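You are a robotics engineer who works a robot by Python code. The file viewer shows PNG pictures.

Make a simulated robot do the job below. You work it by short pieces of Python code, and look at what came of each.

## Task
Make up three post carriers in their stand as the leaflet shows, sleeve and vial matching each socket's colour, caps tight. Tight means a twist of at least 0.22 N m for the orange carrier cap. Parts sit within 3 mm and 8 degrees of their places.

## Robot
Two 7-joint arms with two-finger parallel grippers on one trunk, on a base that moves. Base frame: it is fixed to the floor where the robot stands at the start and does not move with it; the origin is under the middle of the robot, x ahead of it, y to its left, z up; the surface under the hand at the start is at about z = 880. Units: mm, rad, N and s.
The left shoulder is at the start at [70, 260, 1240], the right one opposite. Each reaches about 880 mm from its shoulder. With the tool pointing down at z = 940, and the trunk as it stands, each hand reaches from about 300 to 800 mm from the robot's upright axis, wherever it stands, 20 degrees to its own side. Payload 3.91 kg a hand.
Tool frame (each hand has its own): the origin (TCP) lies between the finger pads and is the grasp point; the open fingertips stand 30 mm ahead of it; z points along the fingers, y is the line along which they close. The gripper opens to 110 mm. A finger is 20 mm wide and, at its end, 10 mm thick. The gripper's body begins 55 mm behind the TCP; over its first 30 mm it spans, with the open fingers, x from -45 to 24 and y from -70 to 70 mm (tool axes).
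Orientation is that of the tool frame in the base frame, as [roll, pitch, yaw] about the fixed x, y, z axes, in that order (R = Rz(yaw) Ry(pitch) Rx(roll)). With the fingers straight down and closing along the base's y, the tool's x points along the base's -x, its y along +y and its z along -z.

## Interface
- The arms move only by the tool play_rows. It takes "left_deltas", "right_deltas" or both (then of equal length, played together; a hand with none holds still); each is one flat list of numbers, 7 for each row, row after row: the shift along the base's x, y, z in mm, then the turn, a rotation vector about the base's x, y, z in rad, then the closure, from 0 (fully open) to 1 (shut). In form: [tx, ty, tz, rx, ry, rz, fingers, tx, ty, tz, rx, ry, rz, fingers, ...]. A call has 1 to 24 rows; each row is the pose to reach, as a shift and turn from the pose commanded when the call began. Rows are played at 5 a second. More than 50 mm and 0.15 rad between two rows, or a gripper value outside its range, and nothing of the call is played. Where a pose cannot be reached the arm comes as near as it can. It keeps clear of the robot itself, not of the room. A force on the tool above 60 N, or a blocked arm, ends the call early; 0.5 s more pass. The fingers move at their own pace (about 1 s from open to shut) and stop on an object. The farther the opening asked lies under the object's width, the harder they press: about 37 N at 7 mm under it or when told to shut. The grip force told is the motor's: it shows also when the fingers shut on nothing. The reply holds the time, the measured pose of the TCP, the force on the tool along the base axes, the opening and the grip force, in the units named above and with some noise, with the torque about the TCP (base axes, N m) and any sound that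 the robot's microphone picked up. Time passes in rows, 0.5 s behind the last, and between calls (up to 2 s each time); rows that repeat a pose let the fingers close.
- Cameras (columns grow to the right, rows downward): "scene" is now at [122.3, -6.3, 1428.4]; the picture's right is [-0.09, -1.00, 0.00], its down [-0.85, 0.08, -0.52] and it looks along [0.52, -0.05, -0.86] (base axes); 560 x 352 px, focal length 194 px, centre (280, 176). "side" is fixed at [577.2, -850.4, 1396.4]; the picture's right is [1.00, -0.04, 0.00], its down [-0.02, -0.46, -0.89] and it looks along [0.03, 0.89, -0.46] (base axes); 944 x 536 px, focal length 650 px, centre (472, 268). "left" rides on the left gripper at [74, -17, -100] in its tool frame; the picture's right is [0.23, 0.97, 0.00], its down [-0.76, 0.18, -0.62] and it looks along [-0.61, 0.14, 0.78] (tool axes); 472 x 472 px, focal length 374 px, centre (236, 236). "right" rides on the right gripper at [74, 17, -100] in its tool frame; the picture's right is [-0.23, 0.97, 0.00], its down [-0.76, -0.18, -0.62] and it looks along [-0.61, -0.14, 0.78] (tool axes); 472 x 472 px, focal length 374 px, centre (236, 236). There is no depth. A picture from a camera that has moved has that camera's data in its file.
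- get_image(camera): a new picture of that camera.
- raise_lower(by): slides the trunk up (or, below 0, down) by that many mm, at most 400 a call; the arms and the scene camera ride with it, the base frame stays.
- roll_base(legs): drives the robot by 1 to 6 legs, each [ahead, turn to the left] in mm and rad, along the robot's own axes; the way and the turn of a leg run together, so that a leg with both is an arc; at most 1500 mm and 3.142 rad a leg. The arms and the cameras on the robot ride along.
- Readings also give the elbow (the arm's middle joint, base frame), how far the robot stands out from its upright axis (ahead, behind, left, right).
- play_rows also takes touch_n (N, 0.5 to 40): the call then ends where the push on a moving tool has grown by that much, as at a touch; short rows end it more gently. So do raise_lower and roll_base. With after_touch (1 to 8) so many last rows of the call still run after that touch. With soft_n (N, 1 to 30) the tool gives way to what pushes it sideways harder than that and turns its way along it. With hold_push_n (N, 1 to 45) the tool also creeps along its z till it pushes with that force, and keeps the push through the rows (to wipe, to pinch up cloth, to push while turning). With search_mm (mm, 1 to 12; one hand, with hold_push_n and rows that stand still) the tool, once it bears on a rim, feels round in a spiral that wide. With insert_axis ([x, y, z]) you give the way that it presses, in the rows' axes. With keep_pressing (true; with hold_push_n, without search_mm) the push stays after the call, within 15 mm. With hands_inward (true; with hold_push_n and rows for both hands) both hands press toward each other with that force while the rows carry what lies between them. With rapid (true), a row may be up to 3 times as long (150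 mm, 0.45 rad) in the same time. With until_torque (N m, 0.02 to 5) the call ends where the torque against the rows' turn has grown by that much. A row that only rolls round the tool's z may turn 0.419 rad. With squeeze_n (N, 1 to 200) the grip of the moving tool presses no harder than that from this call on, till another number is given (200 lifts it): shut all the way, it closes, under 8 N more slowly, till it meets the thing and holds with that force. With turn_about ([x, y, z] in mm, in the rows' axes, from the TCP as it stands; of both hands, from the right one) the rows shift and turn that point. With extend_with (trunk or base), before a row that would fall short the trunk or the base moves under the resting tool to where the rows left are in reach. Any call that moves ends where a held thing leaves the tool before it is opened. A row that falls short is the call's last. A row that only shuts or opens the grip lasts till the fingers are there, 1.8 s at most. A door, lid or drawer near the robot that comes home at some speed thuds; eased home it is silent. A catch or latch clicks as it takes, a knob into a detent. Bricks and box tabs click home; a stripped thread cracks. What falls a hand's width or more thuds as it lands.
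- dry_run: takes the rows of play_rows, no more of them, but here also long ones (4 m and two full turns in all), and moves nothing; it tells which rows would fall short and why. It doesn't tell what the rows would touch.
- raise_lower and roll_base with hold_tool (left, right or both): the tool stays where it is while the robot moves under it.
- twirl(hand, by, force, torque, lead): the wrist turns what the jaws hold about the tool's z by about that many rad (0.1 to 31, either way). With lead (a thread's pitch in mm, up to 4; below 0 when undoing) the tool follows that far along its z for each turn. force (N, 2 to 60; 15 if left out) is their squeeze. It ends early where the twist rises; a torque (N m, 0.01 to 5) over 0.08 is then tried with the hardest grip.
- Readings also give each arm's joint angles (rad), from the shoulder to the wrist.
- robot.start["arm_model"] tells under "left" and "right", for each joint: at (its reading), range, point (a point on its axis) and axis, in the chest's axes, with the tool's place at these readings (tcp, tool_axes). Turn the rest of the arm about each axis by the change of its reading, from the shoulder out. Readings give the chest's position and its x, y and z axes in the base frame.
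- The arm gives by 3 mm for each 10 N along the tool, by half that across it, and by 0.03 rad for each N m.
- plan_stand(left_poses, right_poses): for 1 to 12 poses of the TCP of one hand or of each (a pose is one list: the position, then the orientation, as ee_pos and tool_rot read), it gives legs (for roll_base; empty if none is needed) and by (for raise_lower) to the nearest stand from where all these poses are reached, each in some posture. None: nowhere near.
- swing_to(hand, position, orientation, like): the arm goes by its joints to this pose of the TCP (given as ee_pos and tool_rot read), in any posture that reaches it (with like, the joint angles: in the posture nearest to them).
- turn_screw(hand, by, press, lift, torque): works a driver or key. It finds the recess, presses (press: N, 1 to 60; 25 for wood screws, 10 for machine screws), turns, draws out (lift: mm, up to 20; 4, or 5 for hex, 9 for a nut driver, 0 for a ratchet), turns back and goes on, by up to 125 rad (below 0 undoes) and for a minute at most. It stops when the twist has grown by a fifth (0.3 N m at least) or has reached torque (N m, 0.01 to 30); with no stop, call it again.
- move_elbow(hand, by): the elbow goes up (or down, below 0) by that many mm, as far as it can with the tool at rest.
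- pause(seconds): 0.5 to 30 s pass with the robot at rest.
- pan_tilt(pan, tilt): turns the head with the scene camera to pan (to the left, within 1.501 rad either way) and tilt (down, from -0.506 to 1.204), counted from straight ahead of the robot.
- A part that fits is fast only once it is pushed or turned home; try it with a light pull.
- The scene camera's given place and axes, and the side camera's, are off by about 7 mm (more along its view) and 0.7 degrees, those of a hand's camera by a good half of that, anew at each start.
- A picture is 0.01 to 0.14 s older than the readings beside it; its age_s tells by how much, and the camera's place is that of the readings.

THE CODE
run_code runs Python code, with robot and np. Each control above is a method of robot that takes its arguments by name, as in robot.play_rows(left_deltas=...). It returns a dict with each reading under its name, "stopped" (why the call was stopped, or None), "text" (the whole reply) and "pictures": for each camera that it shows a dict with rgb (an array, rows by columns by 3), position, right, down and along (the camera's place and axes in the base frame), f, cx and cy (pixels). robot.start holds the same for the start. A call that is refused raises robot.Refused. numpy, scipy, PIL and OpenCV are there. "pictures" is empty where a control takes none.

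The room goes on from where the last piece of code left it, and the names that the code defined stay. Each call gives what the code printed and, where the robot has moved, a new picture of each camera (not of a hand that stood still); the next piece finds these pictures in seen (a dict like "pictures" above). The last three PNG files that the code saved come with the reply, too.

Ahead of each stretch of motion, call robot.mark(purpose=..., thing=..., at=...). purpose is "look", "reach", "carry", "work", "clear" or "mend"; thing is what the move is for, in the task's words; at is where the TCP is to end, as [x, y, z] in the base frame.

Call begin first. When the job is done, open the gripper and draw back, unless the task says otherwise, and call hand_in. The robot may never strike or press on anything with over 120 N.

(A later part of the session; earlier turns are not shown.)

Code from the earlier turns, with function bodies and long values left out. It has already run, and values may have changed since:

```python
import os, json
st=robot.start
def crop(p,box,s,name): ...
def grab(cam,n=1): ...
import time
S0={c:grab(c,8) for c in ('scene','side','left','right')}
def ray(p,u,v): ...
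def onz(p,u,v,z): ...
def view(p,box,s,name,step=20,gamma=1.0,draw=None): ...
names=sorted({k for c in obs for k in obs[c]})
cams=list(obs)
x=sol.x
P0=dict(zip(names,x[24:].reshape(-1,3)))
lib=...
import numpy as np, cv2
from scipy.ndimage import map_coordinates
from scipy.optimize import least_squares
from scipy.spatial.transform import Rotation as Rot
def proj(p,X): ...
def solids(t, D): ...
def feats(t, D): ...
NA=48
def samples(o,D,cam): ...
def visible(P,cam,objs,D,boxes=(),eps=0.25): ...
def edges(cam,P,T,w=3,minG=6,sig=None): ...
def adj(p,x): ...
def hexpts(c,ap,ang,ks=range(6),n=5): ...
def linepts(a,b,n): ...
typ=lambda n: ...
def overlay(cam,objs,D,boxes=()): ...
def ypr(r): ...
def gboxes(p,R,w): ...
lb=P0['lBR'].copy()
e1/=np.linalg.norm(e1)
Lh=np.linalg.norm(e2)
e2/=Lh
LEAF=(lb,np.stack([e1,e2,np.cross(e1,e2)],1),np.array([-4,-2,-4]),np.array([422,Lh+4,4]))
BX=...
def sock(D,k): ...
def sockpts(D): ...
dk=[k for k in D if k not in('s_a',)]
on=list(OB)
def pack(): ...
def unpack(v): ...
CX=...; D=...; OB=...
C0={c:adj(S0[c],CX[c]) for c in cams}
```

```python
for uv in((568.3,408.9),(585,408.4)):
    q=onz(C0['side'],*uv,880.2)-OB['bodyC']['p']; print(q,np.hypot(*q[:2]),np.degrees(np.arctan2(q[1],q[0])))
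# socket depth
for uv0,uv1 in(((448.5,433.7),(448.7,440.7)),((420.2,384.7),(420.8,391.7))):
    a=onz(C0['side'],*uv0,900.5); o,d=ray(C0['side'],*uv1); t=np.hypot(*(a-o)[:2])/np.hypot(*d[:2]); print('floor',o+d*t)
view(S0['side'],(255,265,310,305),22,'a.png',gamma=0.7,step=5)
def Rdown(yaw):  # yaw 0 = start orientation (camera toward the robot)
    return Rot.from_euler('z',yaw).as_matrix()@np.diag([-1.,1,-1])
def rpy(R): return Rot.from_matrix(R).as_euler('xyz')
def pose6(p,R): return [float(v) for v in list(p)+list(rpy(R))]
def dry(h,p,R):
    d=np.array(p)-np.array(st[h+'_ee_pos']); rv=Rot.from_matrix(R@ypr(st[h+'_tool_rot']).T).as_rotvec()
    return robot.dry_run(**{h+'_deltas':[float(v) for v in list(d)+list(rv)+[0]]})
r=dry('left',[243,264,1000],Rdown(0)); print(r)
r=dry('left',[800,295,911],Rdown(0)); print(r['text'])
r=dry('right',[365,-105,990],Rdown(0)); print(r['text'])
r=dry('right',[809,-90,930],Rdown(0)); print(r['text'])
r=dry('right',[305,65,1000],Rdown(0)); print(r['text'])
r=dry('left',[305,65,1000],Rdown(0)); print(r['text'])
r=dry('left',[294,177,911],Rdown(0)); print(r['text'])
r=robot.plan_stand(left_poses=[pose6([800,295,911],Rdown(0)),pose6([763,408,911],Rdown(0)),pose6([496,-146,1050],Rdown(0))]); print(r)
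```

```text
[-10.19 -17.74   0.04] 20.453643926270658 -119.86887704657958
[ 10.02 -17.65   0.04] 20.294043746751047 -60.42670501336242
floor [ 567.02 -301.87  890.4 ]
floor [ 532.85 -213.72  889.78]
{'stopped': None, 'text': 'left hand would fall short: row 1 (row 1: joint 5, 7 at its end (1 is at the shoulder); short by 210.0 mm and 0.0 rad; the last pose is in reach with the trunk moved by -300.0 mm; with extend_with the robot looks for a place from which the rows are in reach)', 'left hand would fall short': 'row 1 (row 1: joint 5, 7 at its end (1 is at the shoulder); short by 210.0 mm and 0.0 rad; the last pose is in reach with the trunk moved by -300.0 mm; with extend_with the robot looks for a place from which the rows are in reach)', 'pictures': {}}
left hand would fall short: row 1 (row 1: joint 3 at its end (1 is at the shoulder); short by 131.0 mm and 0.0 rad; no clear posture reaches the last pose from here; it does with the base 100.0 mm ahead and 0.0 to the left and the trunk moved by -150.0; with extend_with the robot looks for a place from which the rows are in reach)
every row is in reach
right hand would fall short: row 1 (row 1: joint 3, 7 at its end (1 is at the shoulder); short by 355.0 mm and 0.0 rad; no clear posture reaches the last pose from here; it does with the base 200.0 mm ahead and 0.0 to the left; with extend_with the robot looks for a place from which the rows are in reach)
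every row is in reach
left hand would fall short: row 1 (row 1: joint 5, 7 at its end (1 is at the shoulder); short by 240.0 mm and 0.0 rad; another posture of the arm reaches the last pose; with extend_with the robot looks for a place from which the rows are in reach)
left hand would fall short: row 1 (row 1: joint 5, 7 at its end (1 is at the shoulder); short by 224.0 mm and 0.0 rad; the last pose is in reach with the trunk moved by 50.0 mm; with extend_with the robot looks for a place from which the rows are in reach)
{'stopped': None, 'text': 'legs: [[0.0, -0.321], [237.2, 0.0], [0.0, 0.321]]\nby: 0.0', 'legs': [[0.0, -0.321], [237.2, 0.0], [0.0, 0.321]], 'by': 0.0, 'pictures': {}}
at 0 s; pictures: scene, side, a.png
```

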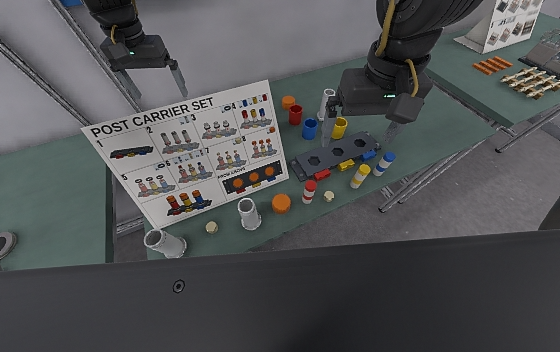

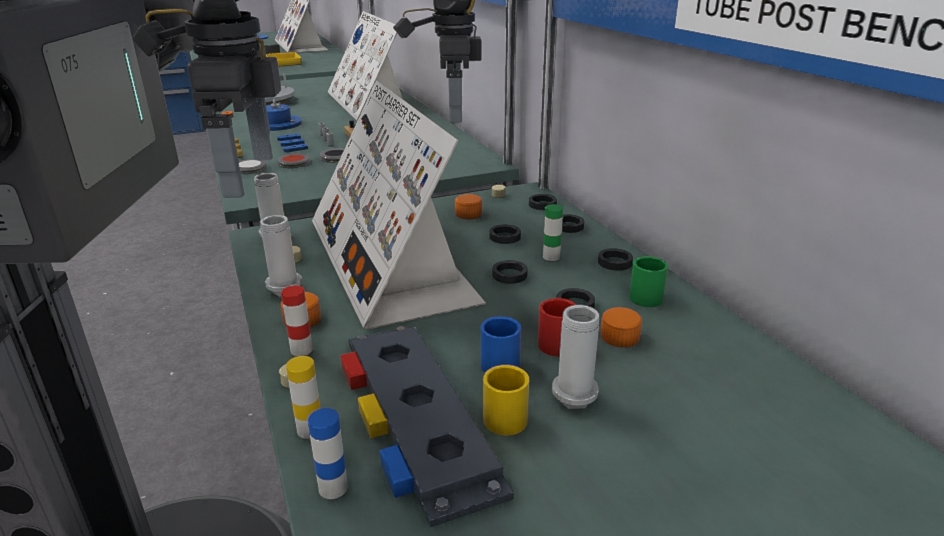

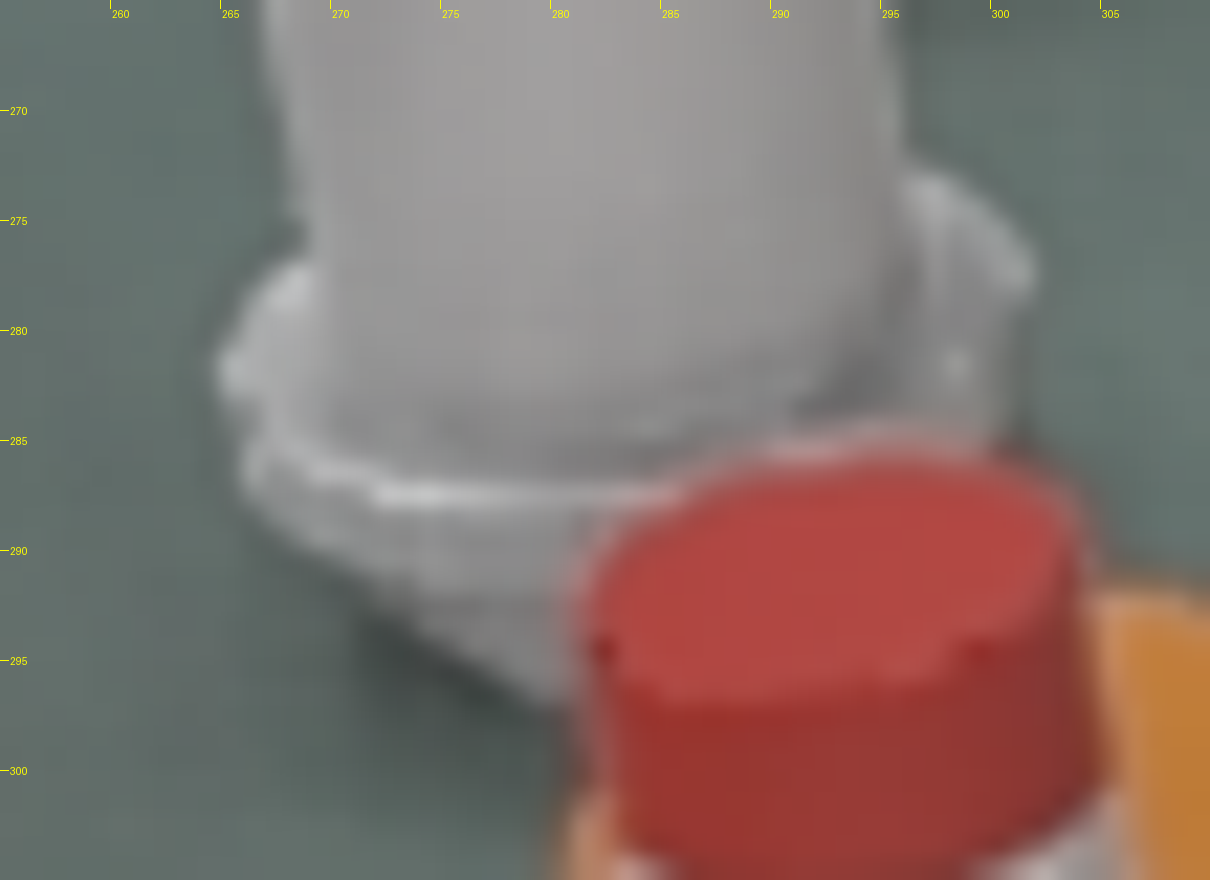

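```python
for uv in((280,297.4),(276,294.9),(273,293)):
    q=onz(C0['side'],*uv,880.2)-OB['bodyB']['p']; print(q,np.hypot(*q[:2]),np.degrees(np.arctan2(q[1],q[0])))
AM={h:{k:np.array(v,float) for k,v in st['arm_model'][h].items()} for h in('left','right')}
for h in AM: AM[h]['axis']/=np.linalg.norm(AM[h]['axis'],axis=1)[:,None]
def rotm(a,t):
    K=np.array([[0,-a[2],a[1]],[a[2],0,-a[0]],[-a[1],a[0],0]]); return np.eye(3)+np.sin(t)*K+(1-np.cos(t))*K@K
def fk(h,q):
    m=AM[h]; R=np.eye(3); t=np.zeros(3); pts=[];ax=[]
    for i in range(7):
        pts.append(R@m['point'][i]+t); ax.append(R@m['axis'][i])
        Ri=rotm(m['axis'][i],q[i]-m['at'][i]); t=t+R@(m['point'][i]-Ri@m['point'][i]); R=R@Ri
    return R@m['tcp']+t,R@m['tool_axes'].T,np.array(pts),np.array(ax)
def jac(p,pts,ax): return np.vstack([np.cross(ax,p-pts).T/300,ax.T])
def ik(h,p,R,q0,it=60,null=0.15):
    lo,hi=AM[h]['range'].T; q=np.clip(np.array(q0,float),lo,hi)
    for k in range(it):
        pp,RR,pts,ax=fk(h,q); e=np.r_[(p-pp)/300,Rot.from_matrix(R@RR.T).as_rotvec()]
        J=jac(pp,pts,ax); n=np.linalg.norm(e)
        if n<1e-4 and k>it*0.6: break
        if n>0.3: e*=0.3/n
        g=np.exp(-(q-lo)/0.2)-np.exp(-(hi-q)/0.2)
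        free=np.ones(7)
        for _ in range(3):
            Jf=J*free; Jp=Jf.T@np.linalg.inv(Jf@Jf.T+1e-3*np.eye(6)*(1 if n>0.01 else 0.05))
            dq=Jp@e+(null*(np.eye(7)-Jp@Jf)@(g*free) if k<it*0.6 else 0)
            bad=((q+dq<lo)&(q<lo+1e-3))|((q+dq>hi)&(q>hi-1e-3))
            if not (bad&(free>0)).any(): break
            free[bad]=0
        q=np.clip(q+dq*free,lo,hi)
    pp,RR,pts,ax=fk(h,q)
    return q,np.linalg.norm(p-pp)+300*np.linalg.norm(Rot.from_matrix(R@RR.T).as_rotvec()),np.minimum(q-lo,hi-q).min(),pts
def tochest(stand,p,R):
    x,y,th,z=stand; Rz=rotm([0,0,1],th); return Rz.T@(np.array(p,float)-[x,y,z]),Rz.T@R
def fromchest(stand,P):
    x,y,th,z=stand; return np.asarray(P)@rotm([0,0,1],th).T+[x,y,z]
for h in AM:
    print(h); print(fk(h,np.zeros(7))[2]); print(fk(h,np.zeros(7))[3]); print(fk(h,np.zeros(7))[:2])
def scan(h,p,stand):
    out=[]
    q,e,m,pts=ik(h,*tochest(stand,p,Rdown(0)),np.r_[AM[h]['at'][:6],0])
    best=None
    for y in np.radians(np.arange(-180,180,30)):
        q0=AM[h]['at'].copy(); q0[6]=0
        q,e,m,pts=ik(h,*tochest(stand,p,Rdown(y)),q0)
        out.append((round(np.degrees(y)),round(e),round(m,2),np.round(q,2),np.round(fromchest(stand,pts[3]))))
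    return out
for h,p in(('left',[243,264,1000]),('left',[496,-146,1020]),('right',[721,-224,1000]),('right',[564,-323,1020])):
    print(h,p)
    for o in scan(h,p,(0,0,0,1240))[::2]: print(o)
```

```text
[ -3.14 -22.39   0.04] 22.61190848957544 -97.97845803104897
[-11.31 -14.15   0.04] 18.11539066847698 -128.6480407950793
[-17.54  -7.81   0.04] 19.19844042939298 -156.00248951118436
left
[[  69.8   187.8     0.1 ]
 [  69.8   260.1     0.1 ]
 [  69.86  260.16 -113.42]
 [ 100.95  260.18 -378.29]
 [  69.93  260.18 -610.37]
 [  69.99  260.23 -687.87]
 [  70.    260.23 -742.87]]
[[ 0. -1.  0.]
 [ 1.  0.  0.]
 [-0. -0.  1.]
 [ 0. -1. -0.]
 [ 1.  0.  0.]
 [-0. -1. -0.]
 [-0. -0.  1.]]
(array([  70.  ,  260.26, -877.87]), array([[-1.,  0.,  0.],
       [ 0.,  1.,  0.],
       [-0.,  0., -1.]]))
right
[[  69.8  -187.8     0.1 ]
 [  69.8  -260.2     0.1 ]
 [  69.8  -260.13 -113.4 ]
 [ 100.82 -260.17 -378.29]
 [  69.9  -260.18 -610.41]
 [  69.89 -260.14 -687.92]
 [  69.91 -260.12 -742.92]]
[[ 0. -1.  0.]
 [-1.  0. -0.]
 [ 0.  0. -1.]
 [ 0. -1.  0.]
 [-1. -0. -0.]
 [-0. -1.  0.]
 [ 0. -0. -1.]]
(array([  69.93, -260.12, -877.92]), array([[-1., -0.,  0.],
       [-0.,  1., -0.],
       [-0., -0., -1.]]))
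left [243, 264, 1000]
(-180, 121, np.float64(0.0), array([ 2.2 ,  0.48, -2.57,  2.51, -0.72,  0.03,  0.12]), array([ 363.,  420., 1420.]))
(-120, 121, np.float64(0.0), array([ 2.2 ,  0.48, -2.57,  2.51, -0.72,  0.03,  1.17]), array([ 363.,  420., 1420.]))
(-60, 121, np.float64(0.0), array([ 2.2 ,  0.48, -2.57,  2.51, -0.72,  0.03,  2.21]), array([ 363.,  420., 1420.]))
(0, 135, np.float64(0.0), array([ 2.2 ,  0.73, -2.57,  2.51, -0.8 ,  0.03,  3.  ]), array([ 322.,  500., 1391.]))
(60, 121, np.float64(0.0), array([ 2.2 ,  0.48, -2.57,  2.51, -0.72,  0.03, -1.98]), array([ 363.,  420., 1420.]))
(120, 121, np.float64(0.0), array([ 2.2 ,  0.48, -2.57,  2.51, -0.72,  0.03, -0.93]), array([ 363.,  420., 1420.]))
left [496, -146, 1020]
(-180, 12, np.float64(0.0), array([ 1.77, -0.4 , -1.73,  1.02, -1.44,  0.27, -0.14]), array([ 401.,   84., 1300.]))
(-120, 12, np.float64(0.0), array([ 1.77, -0.4 , -1.73,  1.02, -1.44,  0.27,  0.9 ]), array([ 401.,   84., 1300.]))
(-60, 12, np.float64(0.0), array([ 1.77, -0.4 , -1.73,  1.02, -1.44,  0.27,  1.95]), array([ 401.,   84., 1300.]))
(0, 12, np.float64(0.0), array([ 1.76, -0.4 , -1.73,  1.02, -1.44,  0.27,  3.  ]), array([ 401.,   84., 1300.]))
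(60, 12, np.float64(0.0), array([ 1.77, -0.4 , -1.73,  1.02, -1.44,  0.27, -2.24]), array([ 401.,   84., 1300.]))
(120, 12, np.float64(0.0), array([ 1.77, -0.4 , -1.73,  1.02, -1.44,  0.27, -1.19]), array([ 401.,   84., 1300.]))
right [721, -224, 1000]
(-180, 18, np.float64(0.0), array([ 1.68, -0.07, -2.57,  0.38, -1.17,  0.98, -0.96]), array([ 447., -217., 1256.]))
(-120, 18, np.float64(0.0), array([ 1.77,  0.  , -2.57,  0.63, -0.98,  0.9 , -1.79]), array([ 446., -244., 1290.]))
(-60, 19, np.float64(0.0), array([ 1.78,  0.01, -2.57,  0.66, -0.96,  0.89, -2.81]), array([ 445., -247., 1294.]))
(0, 203, np.float64(0.0), array([ 2.03,  0.1 , -2.57,  1.4 , -0.62,  0.44, -3.  ]), array([ 420., -281., 1386.]))
(60, 18, np.float64(0.0), array([ 1.77,  0.  , -2.57,  0.64, -0.98,  0.9 ,  1.35]), array([ 446., -244., 1290.]))
(120, 18, np.float64(0.0), array([ 1.68, -0.07, -2.57,  0.38, -1.17,  0.98,  0.09]), array([ 447., -217., 1256.]))
right [564, -323, 1020]
(-180, 0, np.float64(0.3), array([ 2.  ,  0.6 , -2.22,  1.62, -1.16,  0.33, -0.59]), array([ 375., -452., 1360.]))
(-120, 0, np.float64(0.3), array([ 2.  ,  0.6 , -2.22,  1.62, -1.16,  0.33, -1.64]), array([ 375., -452., 1360.]))
(-60, 0, np.float64(0.31), array([ 2.02,  0.59, -2.26,  1.63, -1.13,  0.35, -2.67]), array([ 374., -449., 1366.]))
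(0, 170, np.float64(0.0), array([ 2.23,  0.34, -2.57,  1.99, -0.78,  0.17, -3.  ]), array([ 373., -369., 1442.]))
(60, 0, np.float64(0.3), array([ 2.  ,  0.6 , -2.21,  1.62, -1.16,  0.33,  1.5 ]), array([ 375., -452., 1360.]))
(120, 0, np.float64(0.3), array([ 2.  ,  0.6 , -2.22,  1.62, -1.16,  0.33,  0.45]), array([ 375., -452., 1360.]))
at 0 s; pictures: none, as the robot has not moved
```

```python
import importlib.util
print([m for m in('matplotlib','numba','sklearn') if importlib.util.find_spec(m)], os.cpu_count())
def fkb(h,Q):
    m=AM[h]; N=len(Q); R=np.tile(np.eye(3),(N,1,1)); t=np.zeros((N,3)); pts=[];ax=[]
    for i in range(7):
        pts.append(R@m['point'][i]+t); ax.append(R@m['axis'][i])
        Ri=Rot.from_rotvec((Q[:,i]-m['at'][i])[:,None]*m['axis'][i]).as_matrix()
        t=t+np.einsum('nij,nj->ni',R,m['point'][i]-Ri@m['point'][i]); R=R@Ri
    return R@m['tcp']+t,R@m['tool_axes'].T,np.stack(pts,1),np.stack(ax,1)
def ikb(h,P,Z,q0,mar=0.05,it=60):
    # position and tool direction only, joint 7 free
    lo,hi=AM[h]['range'].T; lo=lo+mar; hi=hi-mar; Q=np.clip(np.tile(q0,(len(P),1)) if np.ndim(q0)==1 else q0,lo,hi)
    for k in range(it):
        p,R,pts,ax=fkb(h,Q); z=R[:,:,2]
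        e=np.c_[(P-p)/300,Z-z]; n=np.linalg.norm(e,axis=1); e*=np.minimum(1,0.25/(n+1e-9))[:,None]
        J=np.concatenate([np.cross(ax,p[:,None]-pts)/300,np.cross(ax,z[:,None])],2).transpose(0,2,1)
        free=np.ones_like(Q); g=np.exp(-(Q-lo)/0.2)-np.exp(-(hi-Q)/0.2); g[:,6]=0
        for _ in range(3):
            Jf=J*free[:,None]; Jp=Jf.transpose(0,2,1)@np.linalg.inv(Jf@Jf.transpose(0,2,1)+5e-4*np.eye(6))
            dq=(Jp@e[...,None])[...,0]
            if k<it*0.6: dq+=0.1*((np.eye(7)-Jp@Jf)@(g*free)[...,None])[...,0]
            bad=((Q+dq<lo)&(Q<lo+1e-3))|((Q+dq>hi)&(Q>hi-1e-3)); free[bad]=0
        Q=np.clip(Q+np.clip(dq*free,-.3,.3),lo,hi)
    p,R,pts,ax=fkb(h,Q)
    return Q,np.linalg.norm(P-p,axis=1)+300*np.linalg.norm(Z-R[:,:,2],axis=1),pts,R
xs=np.arange(100,821,30); ys=np.arange(-330,700,30)
G=np.array([(a,b) for a in xs for b in ys])
for dz in(-480,-400,-330,-240,-160,-60):
    P=np.c_[G,np.full(len(G),dz)]; Z=np.tile([0,0,-1.],(len(P),1))
    Q,e,pts,_=ikb('left',P,Z,np.array([2.0,0.6,-2.1,1.5,-1.2,0.4,0]))
    Q2,e2,pts2,_=ikb('left',P,Z,np.array([0.3,0.3,0,1.5,0,-1.5,0]))
    print('dz',dz,' (# up-elbow, o low-elbow only, B both) y from 690 to -330')
    A=(e<2).reshape(len(xs),-1); B=((e2<2)&(Q2[:,5]<-0.3)).reshape(len(xs),-1)
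    for i in range(len(xs)-1,-1,-1): print('%4d'%xs[i],''.join('B' if a and b else '#' if a else 'o' if b else '.' for a,b in zip(A[i,::-1],B[i,::-1])))
```

```text
[] 2
dz -480  (# up-elbow, o low-elbow only, B both) y from 690 to -330
 820 ...................................
 790 ...................................
 760 ...................................
 730 ...................................
 700 ...................................
 670 .........ooooBBBooooo..............
 640 ......ooBBBBBBBBBBBBBooo...........
 610 ....oBBBBBBBBBBBBBBBBBBoo..........
 580 ...oBBBBBBBBBBBBBBBBBBBBoo.........
 550 .oBBBBBBBBBBBBBBBBBBBBBBBB.........
 520 oBBBBBBBBBBBBBBBBBBBBBBBBB.........
 490 BBBBBBBBBBBBBBBBBBBBBBBBBB#........
 460 BBBBBBBBBBBBBBBBBBBBBBBBBBB........
 430 BBBBBBBBBBBBBBBBBBBBBBBBBBB#.......
 400 BBBBBBBBBBBBBBBBBBBBBBBBBBBB.......
 370 BBBBBBBBBBBBBBBBBBBBBBBBBBBB.......
 340 BBBBBBBBBBBBBBBBBBBBBBBBBBBBo......
 310 BBBBBBBBBBBBBBBBBBBBBBBBBBBBo......
 280 BBBBBBBBBBBBBBBBBBBBBBBBBBBoo......
 250 BBBBBBBBBBBBBBBBBBBBBBBBBBBooo.....
 220 BBBBBBBBBBBBBBBBBBBBBBBBBBoooo.....
 190 BBBBBBBBBBBBBBBBBBBBBBBBBooooo.....
 160 BBBBBBBBBBBBBBBBBBBBBBBBoooooo.....
 130 BBBBBBBBBBBBBBoooooBBooooooooo.....
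 100 BBBBBBBBBBBBBB..oooooooooooooo.....
dz -400  (# up-elbow, o low-elbow only, B both) y from 690 to -330
 820 ...................................
 790 ...................................
 760 ...................................
 730 ...................................
 700 ........ooooooooooooo..............
 670 ......oooBBBBBBBBBBBBooo...........
 640 ....ooBBBBBBBBBBBBBBBBBoo..........
 610 ..ooBBBBBBBBBBBBBBBBBBBBo..........
 580 .oBBBBBBBB##########BBBBB..........
 550 oBBBBBB###############BBB#.........
 520 BBBBB###################BB#........
 490 BBBB######################B........
 460 BBB#########################.......
 430 BB##########################.......
 400 B###########################.......
 370 ############################.......
 340 ############################.......
 310 ###########################........
 280 ###########################........
 250 ###########.......########.........
 220 ##########..........#####..........
 190 #########............##............
 160 #########..........................
 130 ########...........................
 100 ########...........................
dz -330  (# up-elbow, o low-elbow only, B both) y from 690 to -330
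 820 ...................................
 790 ...................................
 760 ...................................
 730 ..........oooooooooo...............
 700 ......oooooBBBBBBBooooo............
 670 ....ooooBBBBBBBBBBBBBBoo...........
 640 ...ooBBBB############BBB...........
 610 .ooBBB###################..........
 580 ooBB######################.........
 550 oBB#######################.........
 520 BB#########################........
 490 B##########################........
 460 ############################.......
 430 ############################.......
 400 ############################.......
 370 ############################.......
 340 ###########################........
 310 ###########.......#########........
 280 #########...........######.........
 250 ########.............#####.........
 220 ########..............##...........
 190 #######............................
 160 #######............................
 130 ######.............................
 100 ######.............................
dz -240  (# up-elbow, o low-elbow only, B both) y from 690 to -330
 820 ...................................
 790 ...................................
 760 ..............oo...................
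 730 ........oooooooooooooo.............
 700 .....ooooo.########.oooo...........
 670 ...oooo.###############............
 640 ..oo.###################...........
 610 ooo.#####################..........
 580 o.########################.........
 550 .##########################........
 520 ###########################........
 490 ############################.......
 460 ############################.......
 430 ############################.......
 400 ############################.......
 370 .....#######################.......
 340 .......####.......##########.......
 310 ........#...........#######........
 280 .....................######........
 250 ......................####.........
 220 ####...................##..........
 190 #####..............................
 160 #####..............................
 130 #####..............................
 100 #####..............................
dz -160  (# up-elbow, o low-elbow only, B both) y from 690 to -330
 820 ...................................
 790 ...................................
 760 .............ooo...................
 730 ........oooooooooooooo.............
 700 .....ooooooooooBoooooooo...........
 670 ...oooooo#############.............
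 640 ..oooo##################...........
 610 oooo.####################..........
 580 ooo#######################.........
 550 o.#########################........
 520 .##########################........
 490 .###########################.......
 460 ...#########################.......
 430 .....#######################.......
 400 .......#####################.......
 370 ........####################.......
 340 .........##........#########.......
 310 ....................########.......
 280 ......................#####........
 250 ......................#####........
 220 .......................###.........
 190 ........................#..........
 160 ...................................
 130 ##.................................
 100 #..................................
dz -60  (# up-elbow, o low-elbow only, B both) y from 690 to -330
 820 ...................................
 790 ...................................
 760 ...................................
 730 .........ooooooooooo...............
 700 ......oooo.........oo..............
 670 ....ooo................o...........
 640 ..ooo.....############.............
 610 .oo.....################...........
 580 oo.....##################..........
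 550 .......###################.........
 520 .......####################........
 490 .......####################........
 460 ........####################.......
 430 ........####################.......
 400 .........###################.......
 370 .........###################.......
 340 .........####################......
 310 ..........#.......###########......
 280 ....................#########......
 250 .....................#######.......
 220 ......................######.......
 190 .......................#####.......
 160 .......................#####.......
 130 .......................#####.......
 100 ........................####.......
at 0 s; pictures: none, as the robot has not moved
```

```python
th=D['st_a']; U=np.array([np.cos(th),np.sin(th),0]); V=np.array([-np.sin(th),np.cos(th),0])
uvz=lambda p:np.array([np.dot(p,U),np.dot(p,V),p[2]]).round()
for c,uv,z in(('side',(230,230),880),('side',(292,536),880),('side',(540,182),880),('side',(944,452),880),('scene',(497,130),880),('scene',(382,210),0),('scene',(400,202),0),('scene',(130,229),0),('side',(484.5,303),880),('side',(459,279),880),('left',(2,15),880),('left',(94,1),880)):
    p=onz(C0[c],*uv,z); print(c,uv,p,uvz(p))
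for n in('lBR','lBL','lTR','lTL'): print(n,uvz(P0[n]))
def drypath(h,poses,state=None):
    s=state or st; rows=[]
    for p,R in poses:
        d=np.array(p)-np.array(s[h+'_ee_pos']); rv=Rot.from_matrix(R@ypr(s[h+'_tool_rot']).T).as_rotvec(); rows+=list(d)+list(rv)+[0]
    return robot.dry_run(**{h+'_deltas':[float(v) for v in rows]})['text']
Y=np.radians(90)
for p in([400,60,1000],[400,100,1000],[400,140,1000],[300,100,1000],[260,60,1000],[260,-60,1000],[260,-60,911],[400,100,911],[400,100,1130],[690,-260,911],[720,-260,911],[745,-260,911],[690,-260,1100],[720,-260,1000],[330,-260,1000],[350,-260,1000],[380,-260,1000],[350,-260,911],[320,-260,911]):
    print(p,drypath('right',[([430,-162,1100],Rdown(Y)),(p,Rdown(Y))])[:190])
```

```text
side (230, 230) [145.   309.12 880.  ] [246. 237. 880.]
side (292, 536) [ 417.   -414.82  880.  ] [ 241. -537.  880.]
side (540, 182) [775.15 544.08 880.  ] [919. 230. 880.]
side (944, 452) [1110.39 -330.23  880.  ] [ 919. -706.  880.]
scene (497, 130) [ 612.99 -903.56  880.  ] [  249. -1063.   880.]
scene (382, 210) [ 630.01 -852.44    0.  ] [  283. -1021.     0.]
scene (400, 202) [  686.78 -1021.64     0.  ] [  275. -1200.     0.]
scene (130, 229) [ 613.56 1059.51    0.  ] [952. 770.   0.]
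side (484.5, 303) [622.3   11.82 880.  ] [ 585. -212.  880.]
side (459, 279) [584.07  91.11 880.  ] [ 578. -124.  880.]
left (2, 15) [599.56  75.38 880.  ] [ 587. -144.  880.]
left (94, 1) [572.24 150.27 880.  ] [588. -65. 880.]
lBR [ 395. -211.  882.]
lBL [398. 204. 882.]
lTR [ 544. -214. 1142.]
lTL [ 545.  205. 1142.]
[400, 60, 1000] right hand would fall short: row 1, 2 (row 1: joint 5, 7 at its end (1 is at the shoulder); short by 98.0 mm and 1.344 rad; another posture of the arm reaches the last pose; with extend_with
[400, 100, 1000] right hand would fall short: row 1, 2 (row 1: joint 5, 7 at its end (1 is at the shoulder); short by 98.0 mm and 1.344 rad; another posture of the arm reaches the last pose; with extend_with
[400, 140, 1000] right hand would fall short: row 1, 2 (row 1: joint 5, 7 at its end (1 is at the shoulder); short by 98.0 mm and 1.344 rad; another posture of the arm reaches the last pose; with extend_with
[300, 100, 1000] right hand would fall short: row 1, 2 (row 1: joint 5, 7 at its end (1 is at the shoulder); short by 98.0 mm and 1.344 rad; another posture of the arm reaches the last pose; with extend_with
[260, 60, 1000] right hand would fall short: row 1, 2 (row 1: joint 5, 7 at its end (1 is at the shoulder); short by 98.0 mm and 1.344 rad; another posture of the arm reaches the last pose; with extend_with
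[260, -60, 1000] right hand would fall short: row 1, 2 (row 1: joint 5, 7 at its end (1 is at the shoulder); short by 98.0 mm and 1.344 rad; the last pose is in reach with the trunk moved by 50.0 mm; with ex
[260, -60, 911] right hand would fall short: row 1, 2 (row 1: joint 5, 7 at its end (1 is at the shoulder); short by 98.0 mm and 1.344 rad; another posture of the arm reaches the last pose; with extend_with
[400, 100, 911] right hand would fall short: row 1, 2 (row 1: joint 5, 7 at its end (1 is at the shoulder); short by 98.0 mm and 1.344 rad; another posture of the arm reaches the last pose; with extend_with
[400, 100, 1130] right hand would fall short: row 1, 2 (row 1: joint 5, 7 at its end (1 is at the shoulder); short by 98.0 mm and 1.344 rad; another posture of the arm reaches the last pose; with extend_with
[690, -260, 911] right hand would fall short: row 1, 2 (row 1: joint 5, 7 at its end (1 is at the shoulder); short by 98.0 mm and 1.344 rad; another posture of the arm reaches the last pose; with extend_with
[720, -260, 911] right hand would fall short: row 1, 2 (row 1: joint 5, 7 at its end (1 is at the shoulder); short by 98.0 mm and 1.344 rad; another posture of the arm reaches the last pose; with extend_with
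[745, -260, 911] right hand would fall short: row 1, 2 (row 1: joint 5, 7 at its end (1 is at the shoulder); short by 98.0 mm and 1.344 rad; another posture of the arm reaches the last pose; with extend_with
[690, -260, 1100] right hand would fall short: row 1, 2 (row 1: joint 5, 7 at its end (1 is at the shoulder); short by 98.0 mm and 1.344 rad; another posture of the arm reaches the last pose; with extend_with
[720, -260, 1000] right hand would fall short: row 1, 2 (row 1: joint 5, 7 at its end (1 is at the shoulder); short by 98.0 mm and 1.344 rad; another posture of the arm reaches the last pose; with extend_with
[330, -260, 1000] right hand would fall short: row 1, 2 (row 1: joint 5, 7 at its end (1 is at the shoulder); short by 98.0 mm and 1.344 rad; the last pose is in reach with the trunk moved by 100.0 mm; with e
[350, -260, 1000] right hand would fall short: row 1, 2 (row 1: joint 5, 7 at its end (1 is at the shoulder); short by 98.0 mm and 1.344 rad; another posture of the arm reaches the last pose; with extend_with
[380, -260, 1000] right hand would fall short: row 1, 2 (row 1: joint 5, 7 at its end (1 is at the shoulder); short by 98.0 mm and 1.344 rad; another posture of the arm reaches the last pose; with extend_with
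[350, -260, 911] right hand would fall short: row 1, 2 (row 1: joint 5, 7 at its end (1 is at the shoulder); short by 98.0 mm and 1.344 rad; another posture of the arm reaches the last pose; with extend_with
[320, -260, 911] right hand would fall short: row 1, 2 (row 1: joint 5, 7 at its end (1 is at the shoulder); short by 98.0 mm and 1.344 rad; another posture of the arm reaches the last pose; with extend_with
at 0 s; pictures: scene, side
```

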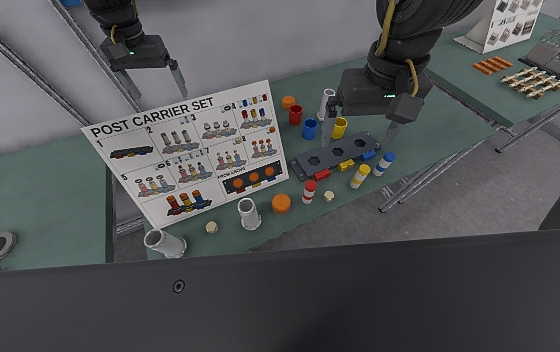

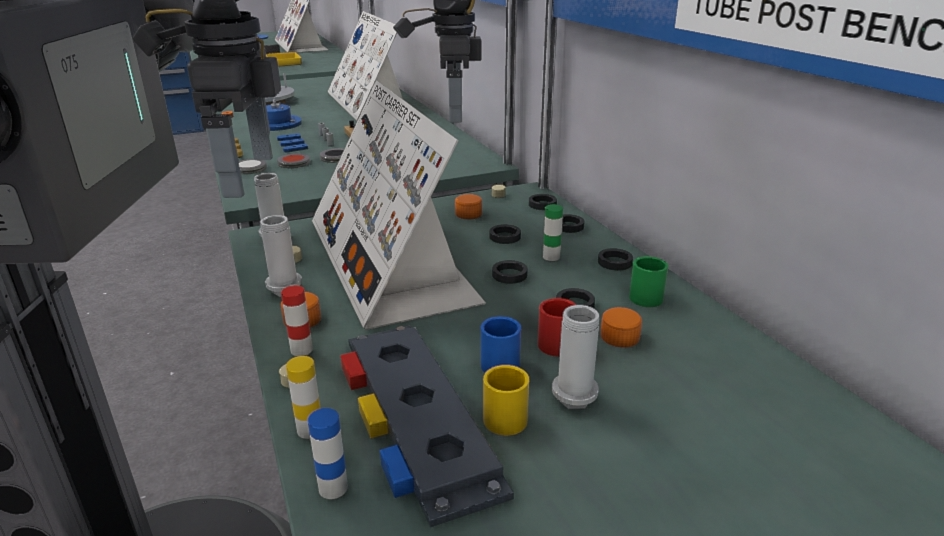

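```python
Y=np.radians(-90)
for p in([400,60,1000],[400,100,1000],[400,140,1000],[400,180,1000],[300,100,1000],[260,60,1000],[260,-60,1000],[260,-60,911],[400,100,911],[400,100,1130],[690,-260,911],[720,-260,911],[745,-260,911],[690,-260,1100],[720,-260,1000],[330,-260,1000],[350,-260,1000],[380,-260,1000],[350,-260,911],[320,-260,911]):
    print(p,drypath('right',[([430,-162,1100],Rdown(Y)),(p,Rdown(Y))])[:190])
```

```text
[400, 60, 1000] every row is in reach
[400, 100, 1000] every row is in reach
[400, 140, 1000] every row is in reach
[400, 180, 1000] right hand would fall short: row 2 (row 2: joint 2, 5 at its end (1 is at the shoulder); short by 23.0 mm and 0.0 rad; no clear posture reaches the last pose from here; it does with the tool
[300, 100, 1000] every row is in reach
[260, 60, 1000] every row is in reach
[260, -60, 1000] right hand would fall short: row 2 (row 2: the arm would meet the robot's body; short by 21.0 mm and 0.0 rad; the last pose is in reach with the trunk moved by 50.0 mm; with extend_with the 
[260, -60, 911] every row is in reach
[400, 100, 911] every row is in reach
[400, 100, 1130] every row is in reach
[690, -260, 911] every row is in reach
[720, -260, 911] right hand would fall short: row 2 (row 2: joint 3 at its end (1 is at the shoulder); short by 9.0 mm and 0.0 rad; another posture of the arm reaches the last pose; with extend_with the robo
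[745, -260, 911] right hand would fall short: row 2 (row 2: joint 3 at its end (1 is at the shoulder); short by 38.0 mm and 0.0 rad; another posture of the arm reaches the last pose; with extend_with the rob
[690, -260, 1100] every row is in reach
[720, -260, 1000] right hand would fall short: row 2 (row 2: joint 3 at its end (1 is at the shoulder); short by 6.0 mm and 0.0 rad; another posture of the arm reaches the last pose; with extend_with the robo
[330, -260, 1000] right hand would fall short: row 2 (row 2: joint 3, 4 at its end (1 is at the shoulder); short by 33.0 mm and 0.035 rad; the last pose is in reach with the trunk moved by 100.0 mm; with exte
[350, -260, 1000] every row is in reach
[380, -260, 1000] every row is in reach
[350, -260, 911] every row is in reach
[320, -260, 911] every row is in reach
at 0 s; pictures: scene, side
```

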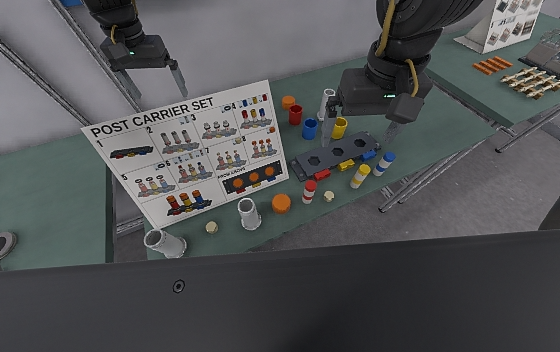

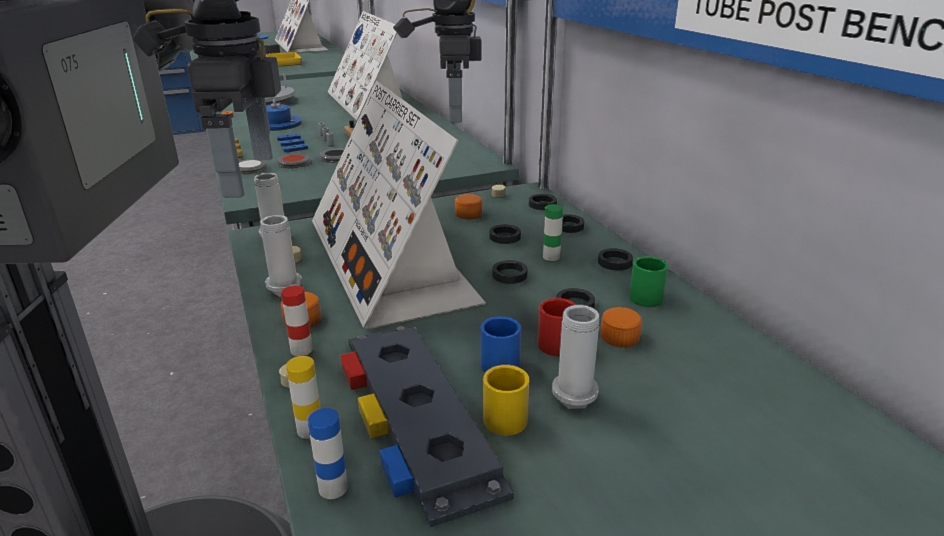

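```python
from scipy.ndimage import distance_transform_edt
from scipy.interpolate import RegularGridInterpolator
t=time.time()
xs=np.arange(60,781,15); ys=np.arange(-210,901,15); zs=np.arange(-520,-39,40)
G=np.array([(a,b) for a in xs for b in ys]); DT=[]
for dz in zs:
    P=np.c_[G,np.full(len(G),dz)]; Z=np.tile([0,0,-1.],(len(P),1))
    Q,e,pts,_=ikb('left',P,Z,np.array([2.0,0.6,-2.1,1.5,-1.2,0.4,0]),mar=0.02,it=35)
    A=(e<3)
    A&=~((G[:,0]<(265 if dz>-340 else 215))&(G[:,1]<290))
    A=A.reshape(len(xs),-1)
    DT.append(np.where(A,distance_transform_edt(A)-0.5,-(distance_transform_edt(~A)-0.5))*15)
DT=np.stack(DT,-1); RM=RegularGridInterpolator((xs,ys,zs),DT,bounds_error=False,fill_value=-200)
print(time.time()-t)
def marg(h,stands,p,z):
    x,y,a,H=stands.T; dx=p[0]-x; dy=p[1]-y; cx=dx*np.cos(a)+dy*np.sin(a); cy=(-dx*np.sin(a)+dy*np.cos(a))*(1 if h=='left' else -1)
    return np.min([RM(np.c_[cx,cy,zz-H]) for zz in z],0)
ZR={'ring':(911,1050),'sleeve':(950,1060),'vial':(994,1110),'plug':(920,1050),'cap':(915,1050),'body':(990,1030)}
SK={'R':sock(D,1),'Y':sock(D,0),'B':sock(D,-1)}
ST=np.array([(a,b,np.radians(c),H) for a in range(-160,261,20) for b in range(-260,161,20) for c in range(-45,61,5) for H in(1240,1280,1320,1360)],float)
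ST=ST[(ST[:,:2]@U[:2]<140)&(np.hypot(ST[:,:2]@U[:2]-283,ST[:,:2]@V[:2]-195)>330)]
MG={}
for h in('left','right'):
    for n in OB: MG[h,n]=marg(h,ST,OB[n]['p'],ZR[OB[n]['t']])
    for k in SK: MG[h,k]=marg(h,ST,SK[k],(960,1120))
import itertools
def best_assign(groups,MG):
    # groups: list of (items, sockets multiset)
    out=None
    for items,socks in groups:
        m={(n,k):np.maximum(np.minimum(MG['left',n],MG['left',k]),np.minimum(MG['right',n],MG['right',k])) for n in items for k in set(socks)}
        b=np.max([np.min([m[n,k] for n,k in zip(items,pm)],0) for pm in set(itertools.permutations(socks,len(items)))],0)
        out=b if out is None else np.minimum(out,b)
    return out
RINGS=(['r1','r2','r3','r4','r5','r6'],'RRYYBB'); SL=[(['sl'+k],k) for k in'RYB']; VI=[(['v'+k],k) for k in'RYB']
sets={'rings+sleeves':[RINGS]+SL,'rings+sleeves+vials':[RINGS]+SL+VI,
'F all':[RINGS]+SL+VI+[(['plugA','plugC'],'RYB'),(['capB','capC'],'RYB')],
'F +capA':[RINGS]+SL+VI+[(['plugA','plugC'],'RYB'),(['capA','capB','capC'],'RYB')],
'bodies':[(['bodyA','bodyB','bodyC'],'RYB')],
'bodiesAB':[(['bodyA','bodyB'],'RYB')],
'plugs':[(['plugA','plugB','plugC'],'RYB')],
'vials+plugs':VI+[(['plugA','plugB','plugC'],'RYB')],
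'caps':[(['capA','capB','capC'],'RYB')],
'plugB+caps':[(['plugB'],'RYB'),(['capA','capB','capC'],'RYB')],
'plugs+caps':[(['plugA','plugB','plugC'],'RYB'),(['capA','capB','capC'],'RYB')],
'vials+plugs+caps':VI+[(['plugA','plugB','plugC'],'RYB'),(['capA','capB','capC'],'RYB')],
}
for k,g in sets.items():
    b=best_assign(g,MG); i=np.argsort(-b)[:4]; print(k,[(ST[j,0],ST[j,1],round(np.degrees(ST[j,2])),ST[j,3],round(b[j])) for j in i].__repr__().replace('np.float64',''))
```

```text
34.75571608543396
rings+sleeves [((120.0), (-40.0), -30, (1360.0), 60), ((80.0), (-40.0), -35, (1360.0), 55), ((120.0), (-80.0), -25, (1360.0), 55), ((100.0), (-60.0), -30, (1360.0), 54)]
rings+sleeves+vials [((60.0), (-20.0), -30, (1320.0), 26), ((80.0), (-40.0), -25, (1320.0), 23), ((80.0), (-40.0), -25, (1280.0), 23), ((60.0), (-20.0), -30, (1280.0), 21)]
F all [((80.0), (-40.0), -30, (1360.0), 13), ((40.0), (-20.0), -35, (1360.0), 9), ((80.0), (-60.0), -25, (1360.0), 8), ((60.0), (-40.0), -30, (1360.0), 7)]
F +capA [((60.0), (-40.0), -20, (1280.0), -16), ((80.0), (-60.0), -15, (1280.0), -16), ((60.0), (-20.0), -25, (1320.0), -18), ((60.0), (-40.0), -20, (1240.0), -20)]
bodies [((-40.0), (20.0), 25, (1360.0), 35), ((-60.0), (-40.0), 30, (1360.0), 31), ((-60.0), (0.0), 25, (1320.0), 30), ((-40.0), (40.0), 25, (1360.0), 26)]
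bodiesAB [((-160.0), (60.0), 25, (1360.0), 107), ((-160.0), (20.0), 30, (1360.0), 99), ((-160.0), (80.0), 25, (1360.0), 98), ((-140.0), (80.0), 20, (1360.0), 98)]
plugs [((-80.0), (-20.0), -15, (1320.0), -31), ((-40.0), (40.0), -5, (1280.0), -32), ((-40.0), (40.0), -5, (1240.0), -35), ((-40.0), (40.0), -5, (1320.0), -35)]
vials+plugs [((-80.0), (-20.0), -15, (1320.0), -31), ((-40.0), (40.0), -5, (1280.0), -32), ((-40.0), (40.0), -5, (1240.0), -35), ((-40.0), (40.0), -5, (1320.0), -35)]
caps [((100.0), (-160.0), 20, (1240.0), 11), ((120.0), (-200.0), 20, (1240.0), 11), ((120.0), (-200.0), 20, (1280.0), 10), ((100.0), (-200.0), 25, (1240.0), 9)]
plugB+caps [((100.0), (-200.0), 25, (1320.0), -6), ((120.0), (-220.0), 30, (1240.0), -7), ((120.0), (-240.0), 25, (1320.0), -7), ((80.0), (-180.0), 25, (1280.0), -8)]
plugs+caps [((40.0), (-40.0), 10, (1240.0), -50), ((40.0), (-40.0), 10, (1280.0), -50), ((100.0), (-160.0), 15, (1360.0), -52), ((40.0), (-40.0), 10, (1320.0), -53)]
vials+plugs+caps [((40.0), (-40.0), 10, (1240.0), -50), ((40.0), (-40.0), 10, (1280.0), -50), ((40.0), (-40.0), 10, (1320.0), -53), ((-40.0), (-160.0), -30, (1360.0), -53)]
at 0 s; pictures: none, as the robot has not moved
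```

```python
def Wp(u,v,z): return U*u+V*v+np.array([0,0,z])
# obstacle point cloud: leaflet sheet, its strut and foot, wall
pc=[]
for v in np.linspace(-214,206,29):
    for s in np.linspace(0,1,22): pc.append(Wp(395+150*s,v,882+260*s))
    pc.append(Wp(588,v,882)); pc.append(Wp(490,v,882))
for v in np.linspace(-130,125,18):
    for s in np.linspace(0,1,14): pc.append(Wp(580-(580-505)*s,v,882+(1075-882)*s))
PC_LEAF=np.array(pc)
def cylpc(o):
    S=solids(o['t'],D); out=[]
    a=np.arange(20)*np.pi/10
    for ri,ro,z0,z1 in S:
        for z in np.linspace(z0,z1,max(2,int((z1-z0)/10)+1)): out.append(np.c_[ro*np.cos(a),ro*np.sin(a),z+0*a])
    return np.vstack(out)+o['p']
def segd(P,a,b):
    d=b-a; t=np.clip((P-a)@d/(d@d),0,1); return np.linalg.norm(P-a-t[:,None]*d,axis=1)
def boxd(q,lo,hi):
    d=np.maximum(np.array(lo)-q,q-np.array(hi)); return np.linalg.norm(np.maximum(d,0),axis=1)+np.minimum(d.max(1),0)
def hand_clear(h,p,R,w,P,held=None):
    q=(P-p)@R; s=17 if h=='right' else -17; a=w/2; out={}
    out['fing']=min(np.min([boxd(q*[1,g,1],(-10,a,-60),(10,a+10,30)),boxd(q*[1,g,1],(-10,a,-60),(10,a+18,6))]) for g in(1,-1))
    out['body']=min(boxd(q,(-45,-72,-85),(26,72,-55)).min(),boxd(q,(-47,-78,-125),(35,78,-85)).min())
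    out['cam']=(np.linalg.norm(q-[84,s,-112],axis=1)-33).min()
    if held is not None:
        r,z0,z1=held; dr=np.hypot(q[:,0],q[:,1])-r; dz=np.maximum(z0-q[:,2],q[:,2]-z1)
        out['held']=(np.hypot(np.maximum(dr,0),np.maximum(dz,0))+np.minimum(np.maximum(dr,dz),0)).min()
    return out
def arm_clear(pts,p,R,P):
    return {'wrist':(segd(P,p-R[:,2]*120,pts[5])-48).min(),'w2':(segd(P,pts[5],pts[4])-52).min(),'fore':(segd(P,pts[4],pts[3])-58).min(),'upper':(segd(P,pts[3],pts[1])-65).min()}
QSEED={'left':np.array([2.0,0.6,-2.1,1.5,-1.2,0.4,0]),'right':np.array([2.0,0.6,-2.1,1.5,-1.2,0.4,0])}
def ikw(h,stand,p,R,q0=None,null=0.15,it=60):
    pc_,Rc=tochest(stand,p,R)
    if q0 is None:
        Q,e,_,Rr=ikb(h,pc_[None],Rc[None,:,2],QSEED[h]); q0=Q[0]
        ax=fk(h,q0)[3][6]; q0[6]+=Rot.from_matrix(Rc@Rr[0].T).as_rotvec()@ax
    q,e,m,pts=ik(h,pc_,Rc,q0,it=it,null=null); return q,e,m,fromchest(stand,pts)
def report(h,stand,items,yaw):
    for n in items:
        p=SK[n].copy() if n in SK else OB[n]['p'].copy(); zz=(960,1120) if n in SK else (ZR[OB[n]['t']][0],)
        for z in zz:
            p[2]=z; R=Rdown(np.radians(yaw)); q,e,m,pts=ikw(h,stand,p,R)
            c={**arm_clear(pts,p,R,PC_LEAF),**hand_clear(h,p,R,80,PC_LEAF)}
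            print(h,n,z,'e%.0f m%.2f'%(e,m),q,'elb',pts[3].round(),{k:round(v) for k,v in c.items() if v<90})
F=(120,-40,np.radians(-30),1360)
report('left',F,['r1','r2','r3','r4','r5','r6','slR','slY','slB','R','Y','B','plugC','capC','capB'],-159)
N=(-40,20,np.radians(25),1360)
report('right',N,['bodyB','bodyC','R','Y','B','vR','vY','vB','plugA','plugB','capA','bodyA'],-69)
report('left',N,['bodyA','bodyB','plugB','R'],-69)
```

```text
left r1 911 e0 m0.45 [ 1.37  0.99 -2.01  1.89 -1.02 -0.29  0.16] elb [ 654.  300. 1301.] {'wrist': 75, 'w2': 71, 'fore': 84, 'fing': 63, 'body': 64}
left r2 911 e0 m0.52 [ 1.26  1.36 -1.93  1.85 -0.94 -0.23 -0.26] elb [ 579.  416. 1317.] {}
left r3 911 e0 m0.51 [ 1.32  1.2  -1.95  1.26 -0.96  0.09 -0.57] elb [ 617.  368. 1308.] {}
left r4 911 e0 m0.57 [ 1.22  1.38 -1.92  1.22 -0.89  0.16 -0.78] elb [ 571.  423. 1316.] {}
left r5 911 e0 m0.46 [ 1.38  0.82 -2.01  1.04 -1.    0.17 -0.38] elb [ 674.  239. 1296.] {}
left r6 911 e0 m0.45 [ 1.43  0.68 -2.03  1.43 -1.01 -0.04  0.09] elb [ 684.  184. 1302.] {}
left slR 950 e0 m0.42 [ 1.54  0.44 -2.08  1.49 -1.04  0.01  0.38] elb [ 685.   94. 1334.] {}
left slY 950 e0 m0.40 [ 1.52  0.04 -2.08  1.28 -1.06  0.1   0.6 ] elb [ 631.  -50. 1327.] {}
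left slB 950 e0 m0.42 [ 1.55  0.32 -2.1   1.66 -1.04 -0.07  0.65] elb [ 675.   46. 1336.] {'body': 76}
left R 960 e0 m0.40 [ 1.57  0.14 -2.13  2.04 -1.06 -0.25  1.16] elb [ 652.  -15. 1342.] {'wrist': 84, 'fing': 44, 'body': 42, 'cam': 51}
left R 1120 e0 m0.25 [ 2.02  0.16 -2.05  2.26 -0.99  0.1   1.34] elb [ 628.    6. 1510.] {}
left Y 960 e0 m0.41 [ 1.57  0.02 -2.09  1.68 -1.06 -0.06  0.97] elb [ 628.  -57. 1343.] {}
left Y 1120 e0 m0.44 [ 1.98  0.04 -2.05  1.89 -1.01  0.25  1.14] elb [ 610.  -38. 1497.] {}
left B 960 e0 m0.24 [ 1.52 -0.17 -2.06  1.19 -1.1   0.13  0.72] elb [ 584. -111. 1327.] {}
left B 1120 e0 m0.26 [ 1.92 -0.14 -2.08  1.43 -1.06  0.42  0.91] elb [ 577.  -95. 1472.] {}
left plugC 920 e0 m0.62 [ 1.16  1.63 -1.95  1.46 -0.79  0.1  -0.81] elb [ 502.  478. 1347.] {}
left capC 915 e0 m0.61 [ 1.12  1.65 -1.94  1.9  -0.77 -0.2  -0.53] elb [ 494.  482. 1351.] {}
left capB 915 e0 m0.43 [ 1.42  0.38 -2.06  0.97 -1.04  0.18 -0.  ] elb [ 676.   73. 1292.] {}
right bodyB 990 e0 m0.26 [ 1.64  0.1  -2.15  2.26 -1.07 -0.29 -1.01] elb [ 482.  -37. 1371.] {'fing': 71}
right bodyC 990 e0 m0.24 [ 1.61  0.74 -2.29  0.93 -1.    0.42 -2.76] elb [ 502. -275. 1353.] {}
right R 960 e0 m0.38 [ 1.54  0.96 -2.08  1.99 -1.08 -0.22 -2.09] elb [ 475. -351. 1338.] {'wrist': 84, 'body': 65, 'cam': 36}
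right R 1120 e0 m0.24 [ 2.09  0.97 -2.23  2.2  -1.23  0.11 -1.92] elb [ 452. -366. 1461.] {}
right Y 960 e0 m0.38 [ 1.53  1.16 -2.04  1.86 -1.08 -0.15 -2.41] elb [ 435. -416. 1339.] {}
right Y 1120 e0 m0.13 [ 2.17  1.18 -2.29  2.05 -1.34  0.12 -2.27] elb [ 412. -433. 1437.] {}
right B 960 e0 m0.28 [ 1.55  1.28 -2.06  1.64 -1.06 -0.04 -2.72] elb [ 405. -451. 1342.] {}
right B 1120 e0 m0.04 [ 2.24  1.32 -2.33  1.8  -1.43  0.13 -2.65] elb [ 381. -469. 1415.] {}
right vR 994 e0 m0.06 [ 1.63  0.72 -2.22  2.46 -1.12 -0.43 -1.44] elb [ 504. -267. 1359.] {'fing': 78}
right vY 994 e0 m0.18 [ 1.56  1.4  -2.05  2.33 -1.21 -0.33 -2.2 ] elb [ 371. -482. 1345.] {}
right vB 994 e0 m0.27 [ 1.46  1.6  -1.88  2.07 -1.2  -0.19 -2.64] elb [ 309. -523. 1349.] {}
right plugA 920 e0 m0.21 [ 1.3   1.   -2.08  2.3  -1.07 -0.59 -1.89] elb [ 456. -371. 1284.] {}
right plugB 920 e0 m0.30 [ 1.43 -0.1  -2.09  1.77 -1.1  -0.23 -1.22] elb [ 439.   29. 1294.] {'wrist': 81, 'fing': 11, 'body': 34, 'cam': 77}
right capA 915 e0 m0.33 [ 1.4   0.46 -2.16  2.19 -1.09 -0.5  -1.42] elb [ 505. -172. 1283.] {'fing': 27, 'body': 48}
right bodyA 990 e0 m0.06 [ 1.57 -0.34 -1.97  1.63 -1.17 -0.02 -1.11] elb [ 382.  100. 1349.] {'fing': 59, 'body': 82}
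left bodyA 990 e0 m0.34 [ 1.65  0.13 -2.13  2.17 -1.06 -0.23  1.88] elb [ 246.  467. 1373.] {'fing': 59, 'body': 82}
left bodyB 990 e0 m0.03 [ 1.56 -0.37 -1.96  1.69 -1.19 -0.05  1.99] elb [ 293.  282. 1346.] {'fing': 71}
left plugB 920 e0 m0.30 [ 1.44 -0.1  -2.09  1.78 -1.1  -0.23  1.79] elb [ 274.  384. 1295.] {'wrist': 81, 'fing': 11, 'body': 34}
left R 960 e508 m0.00 [ 1.18 -0.4  -1.56  0.87 -1.47  0.46  0.74] elb [ 270.  257. 1234.] {'wrist': 42, 'w2': 45, 'fore': 53, 'body': 65, 'cam': 65}
left R 1120 e556 m0.00 [ 1.98 -0.4  -1.56  1.29 -1.47  1.03  1.08] elb [ 267.  256. 1495.] {}
at 0 s; pictures: none, as the robot has not moved
```

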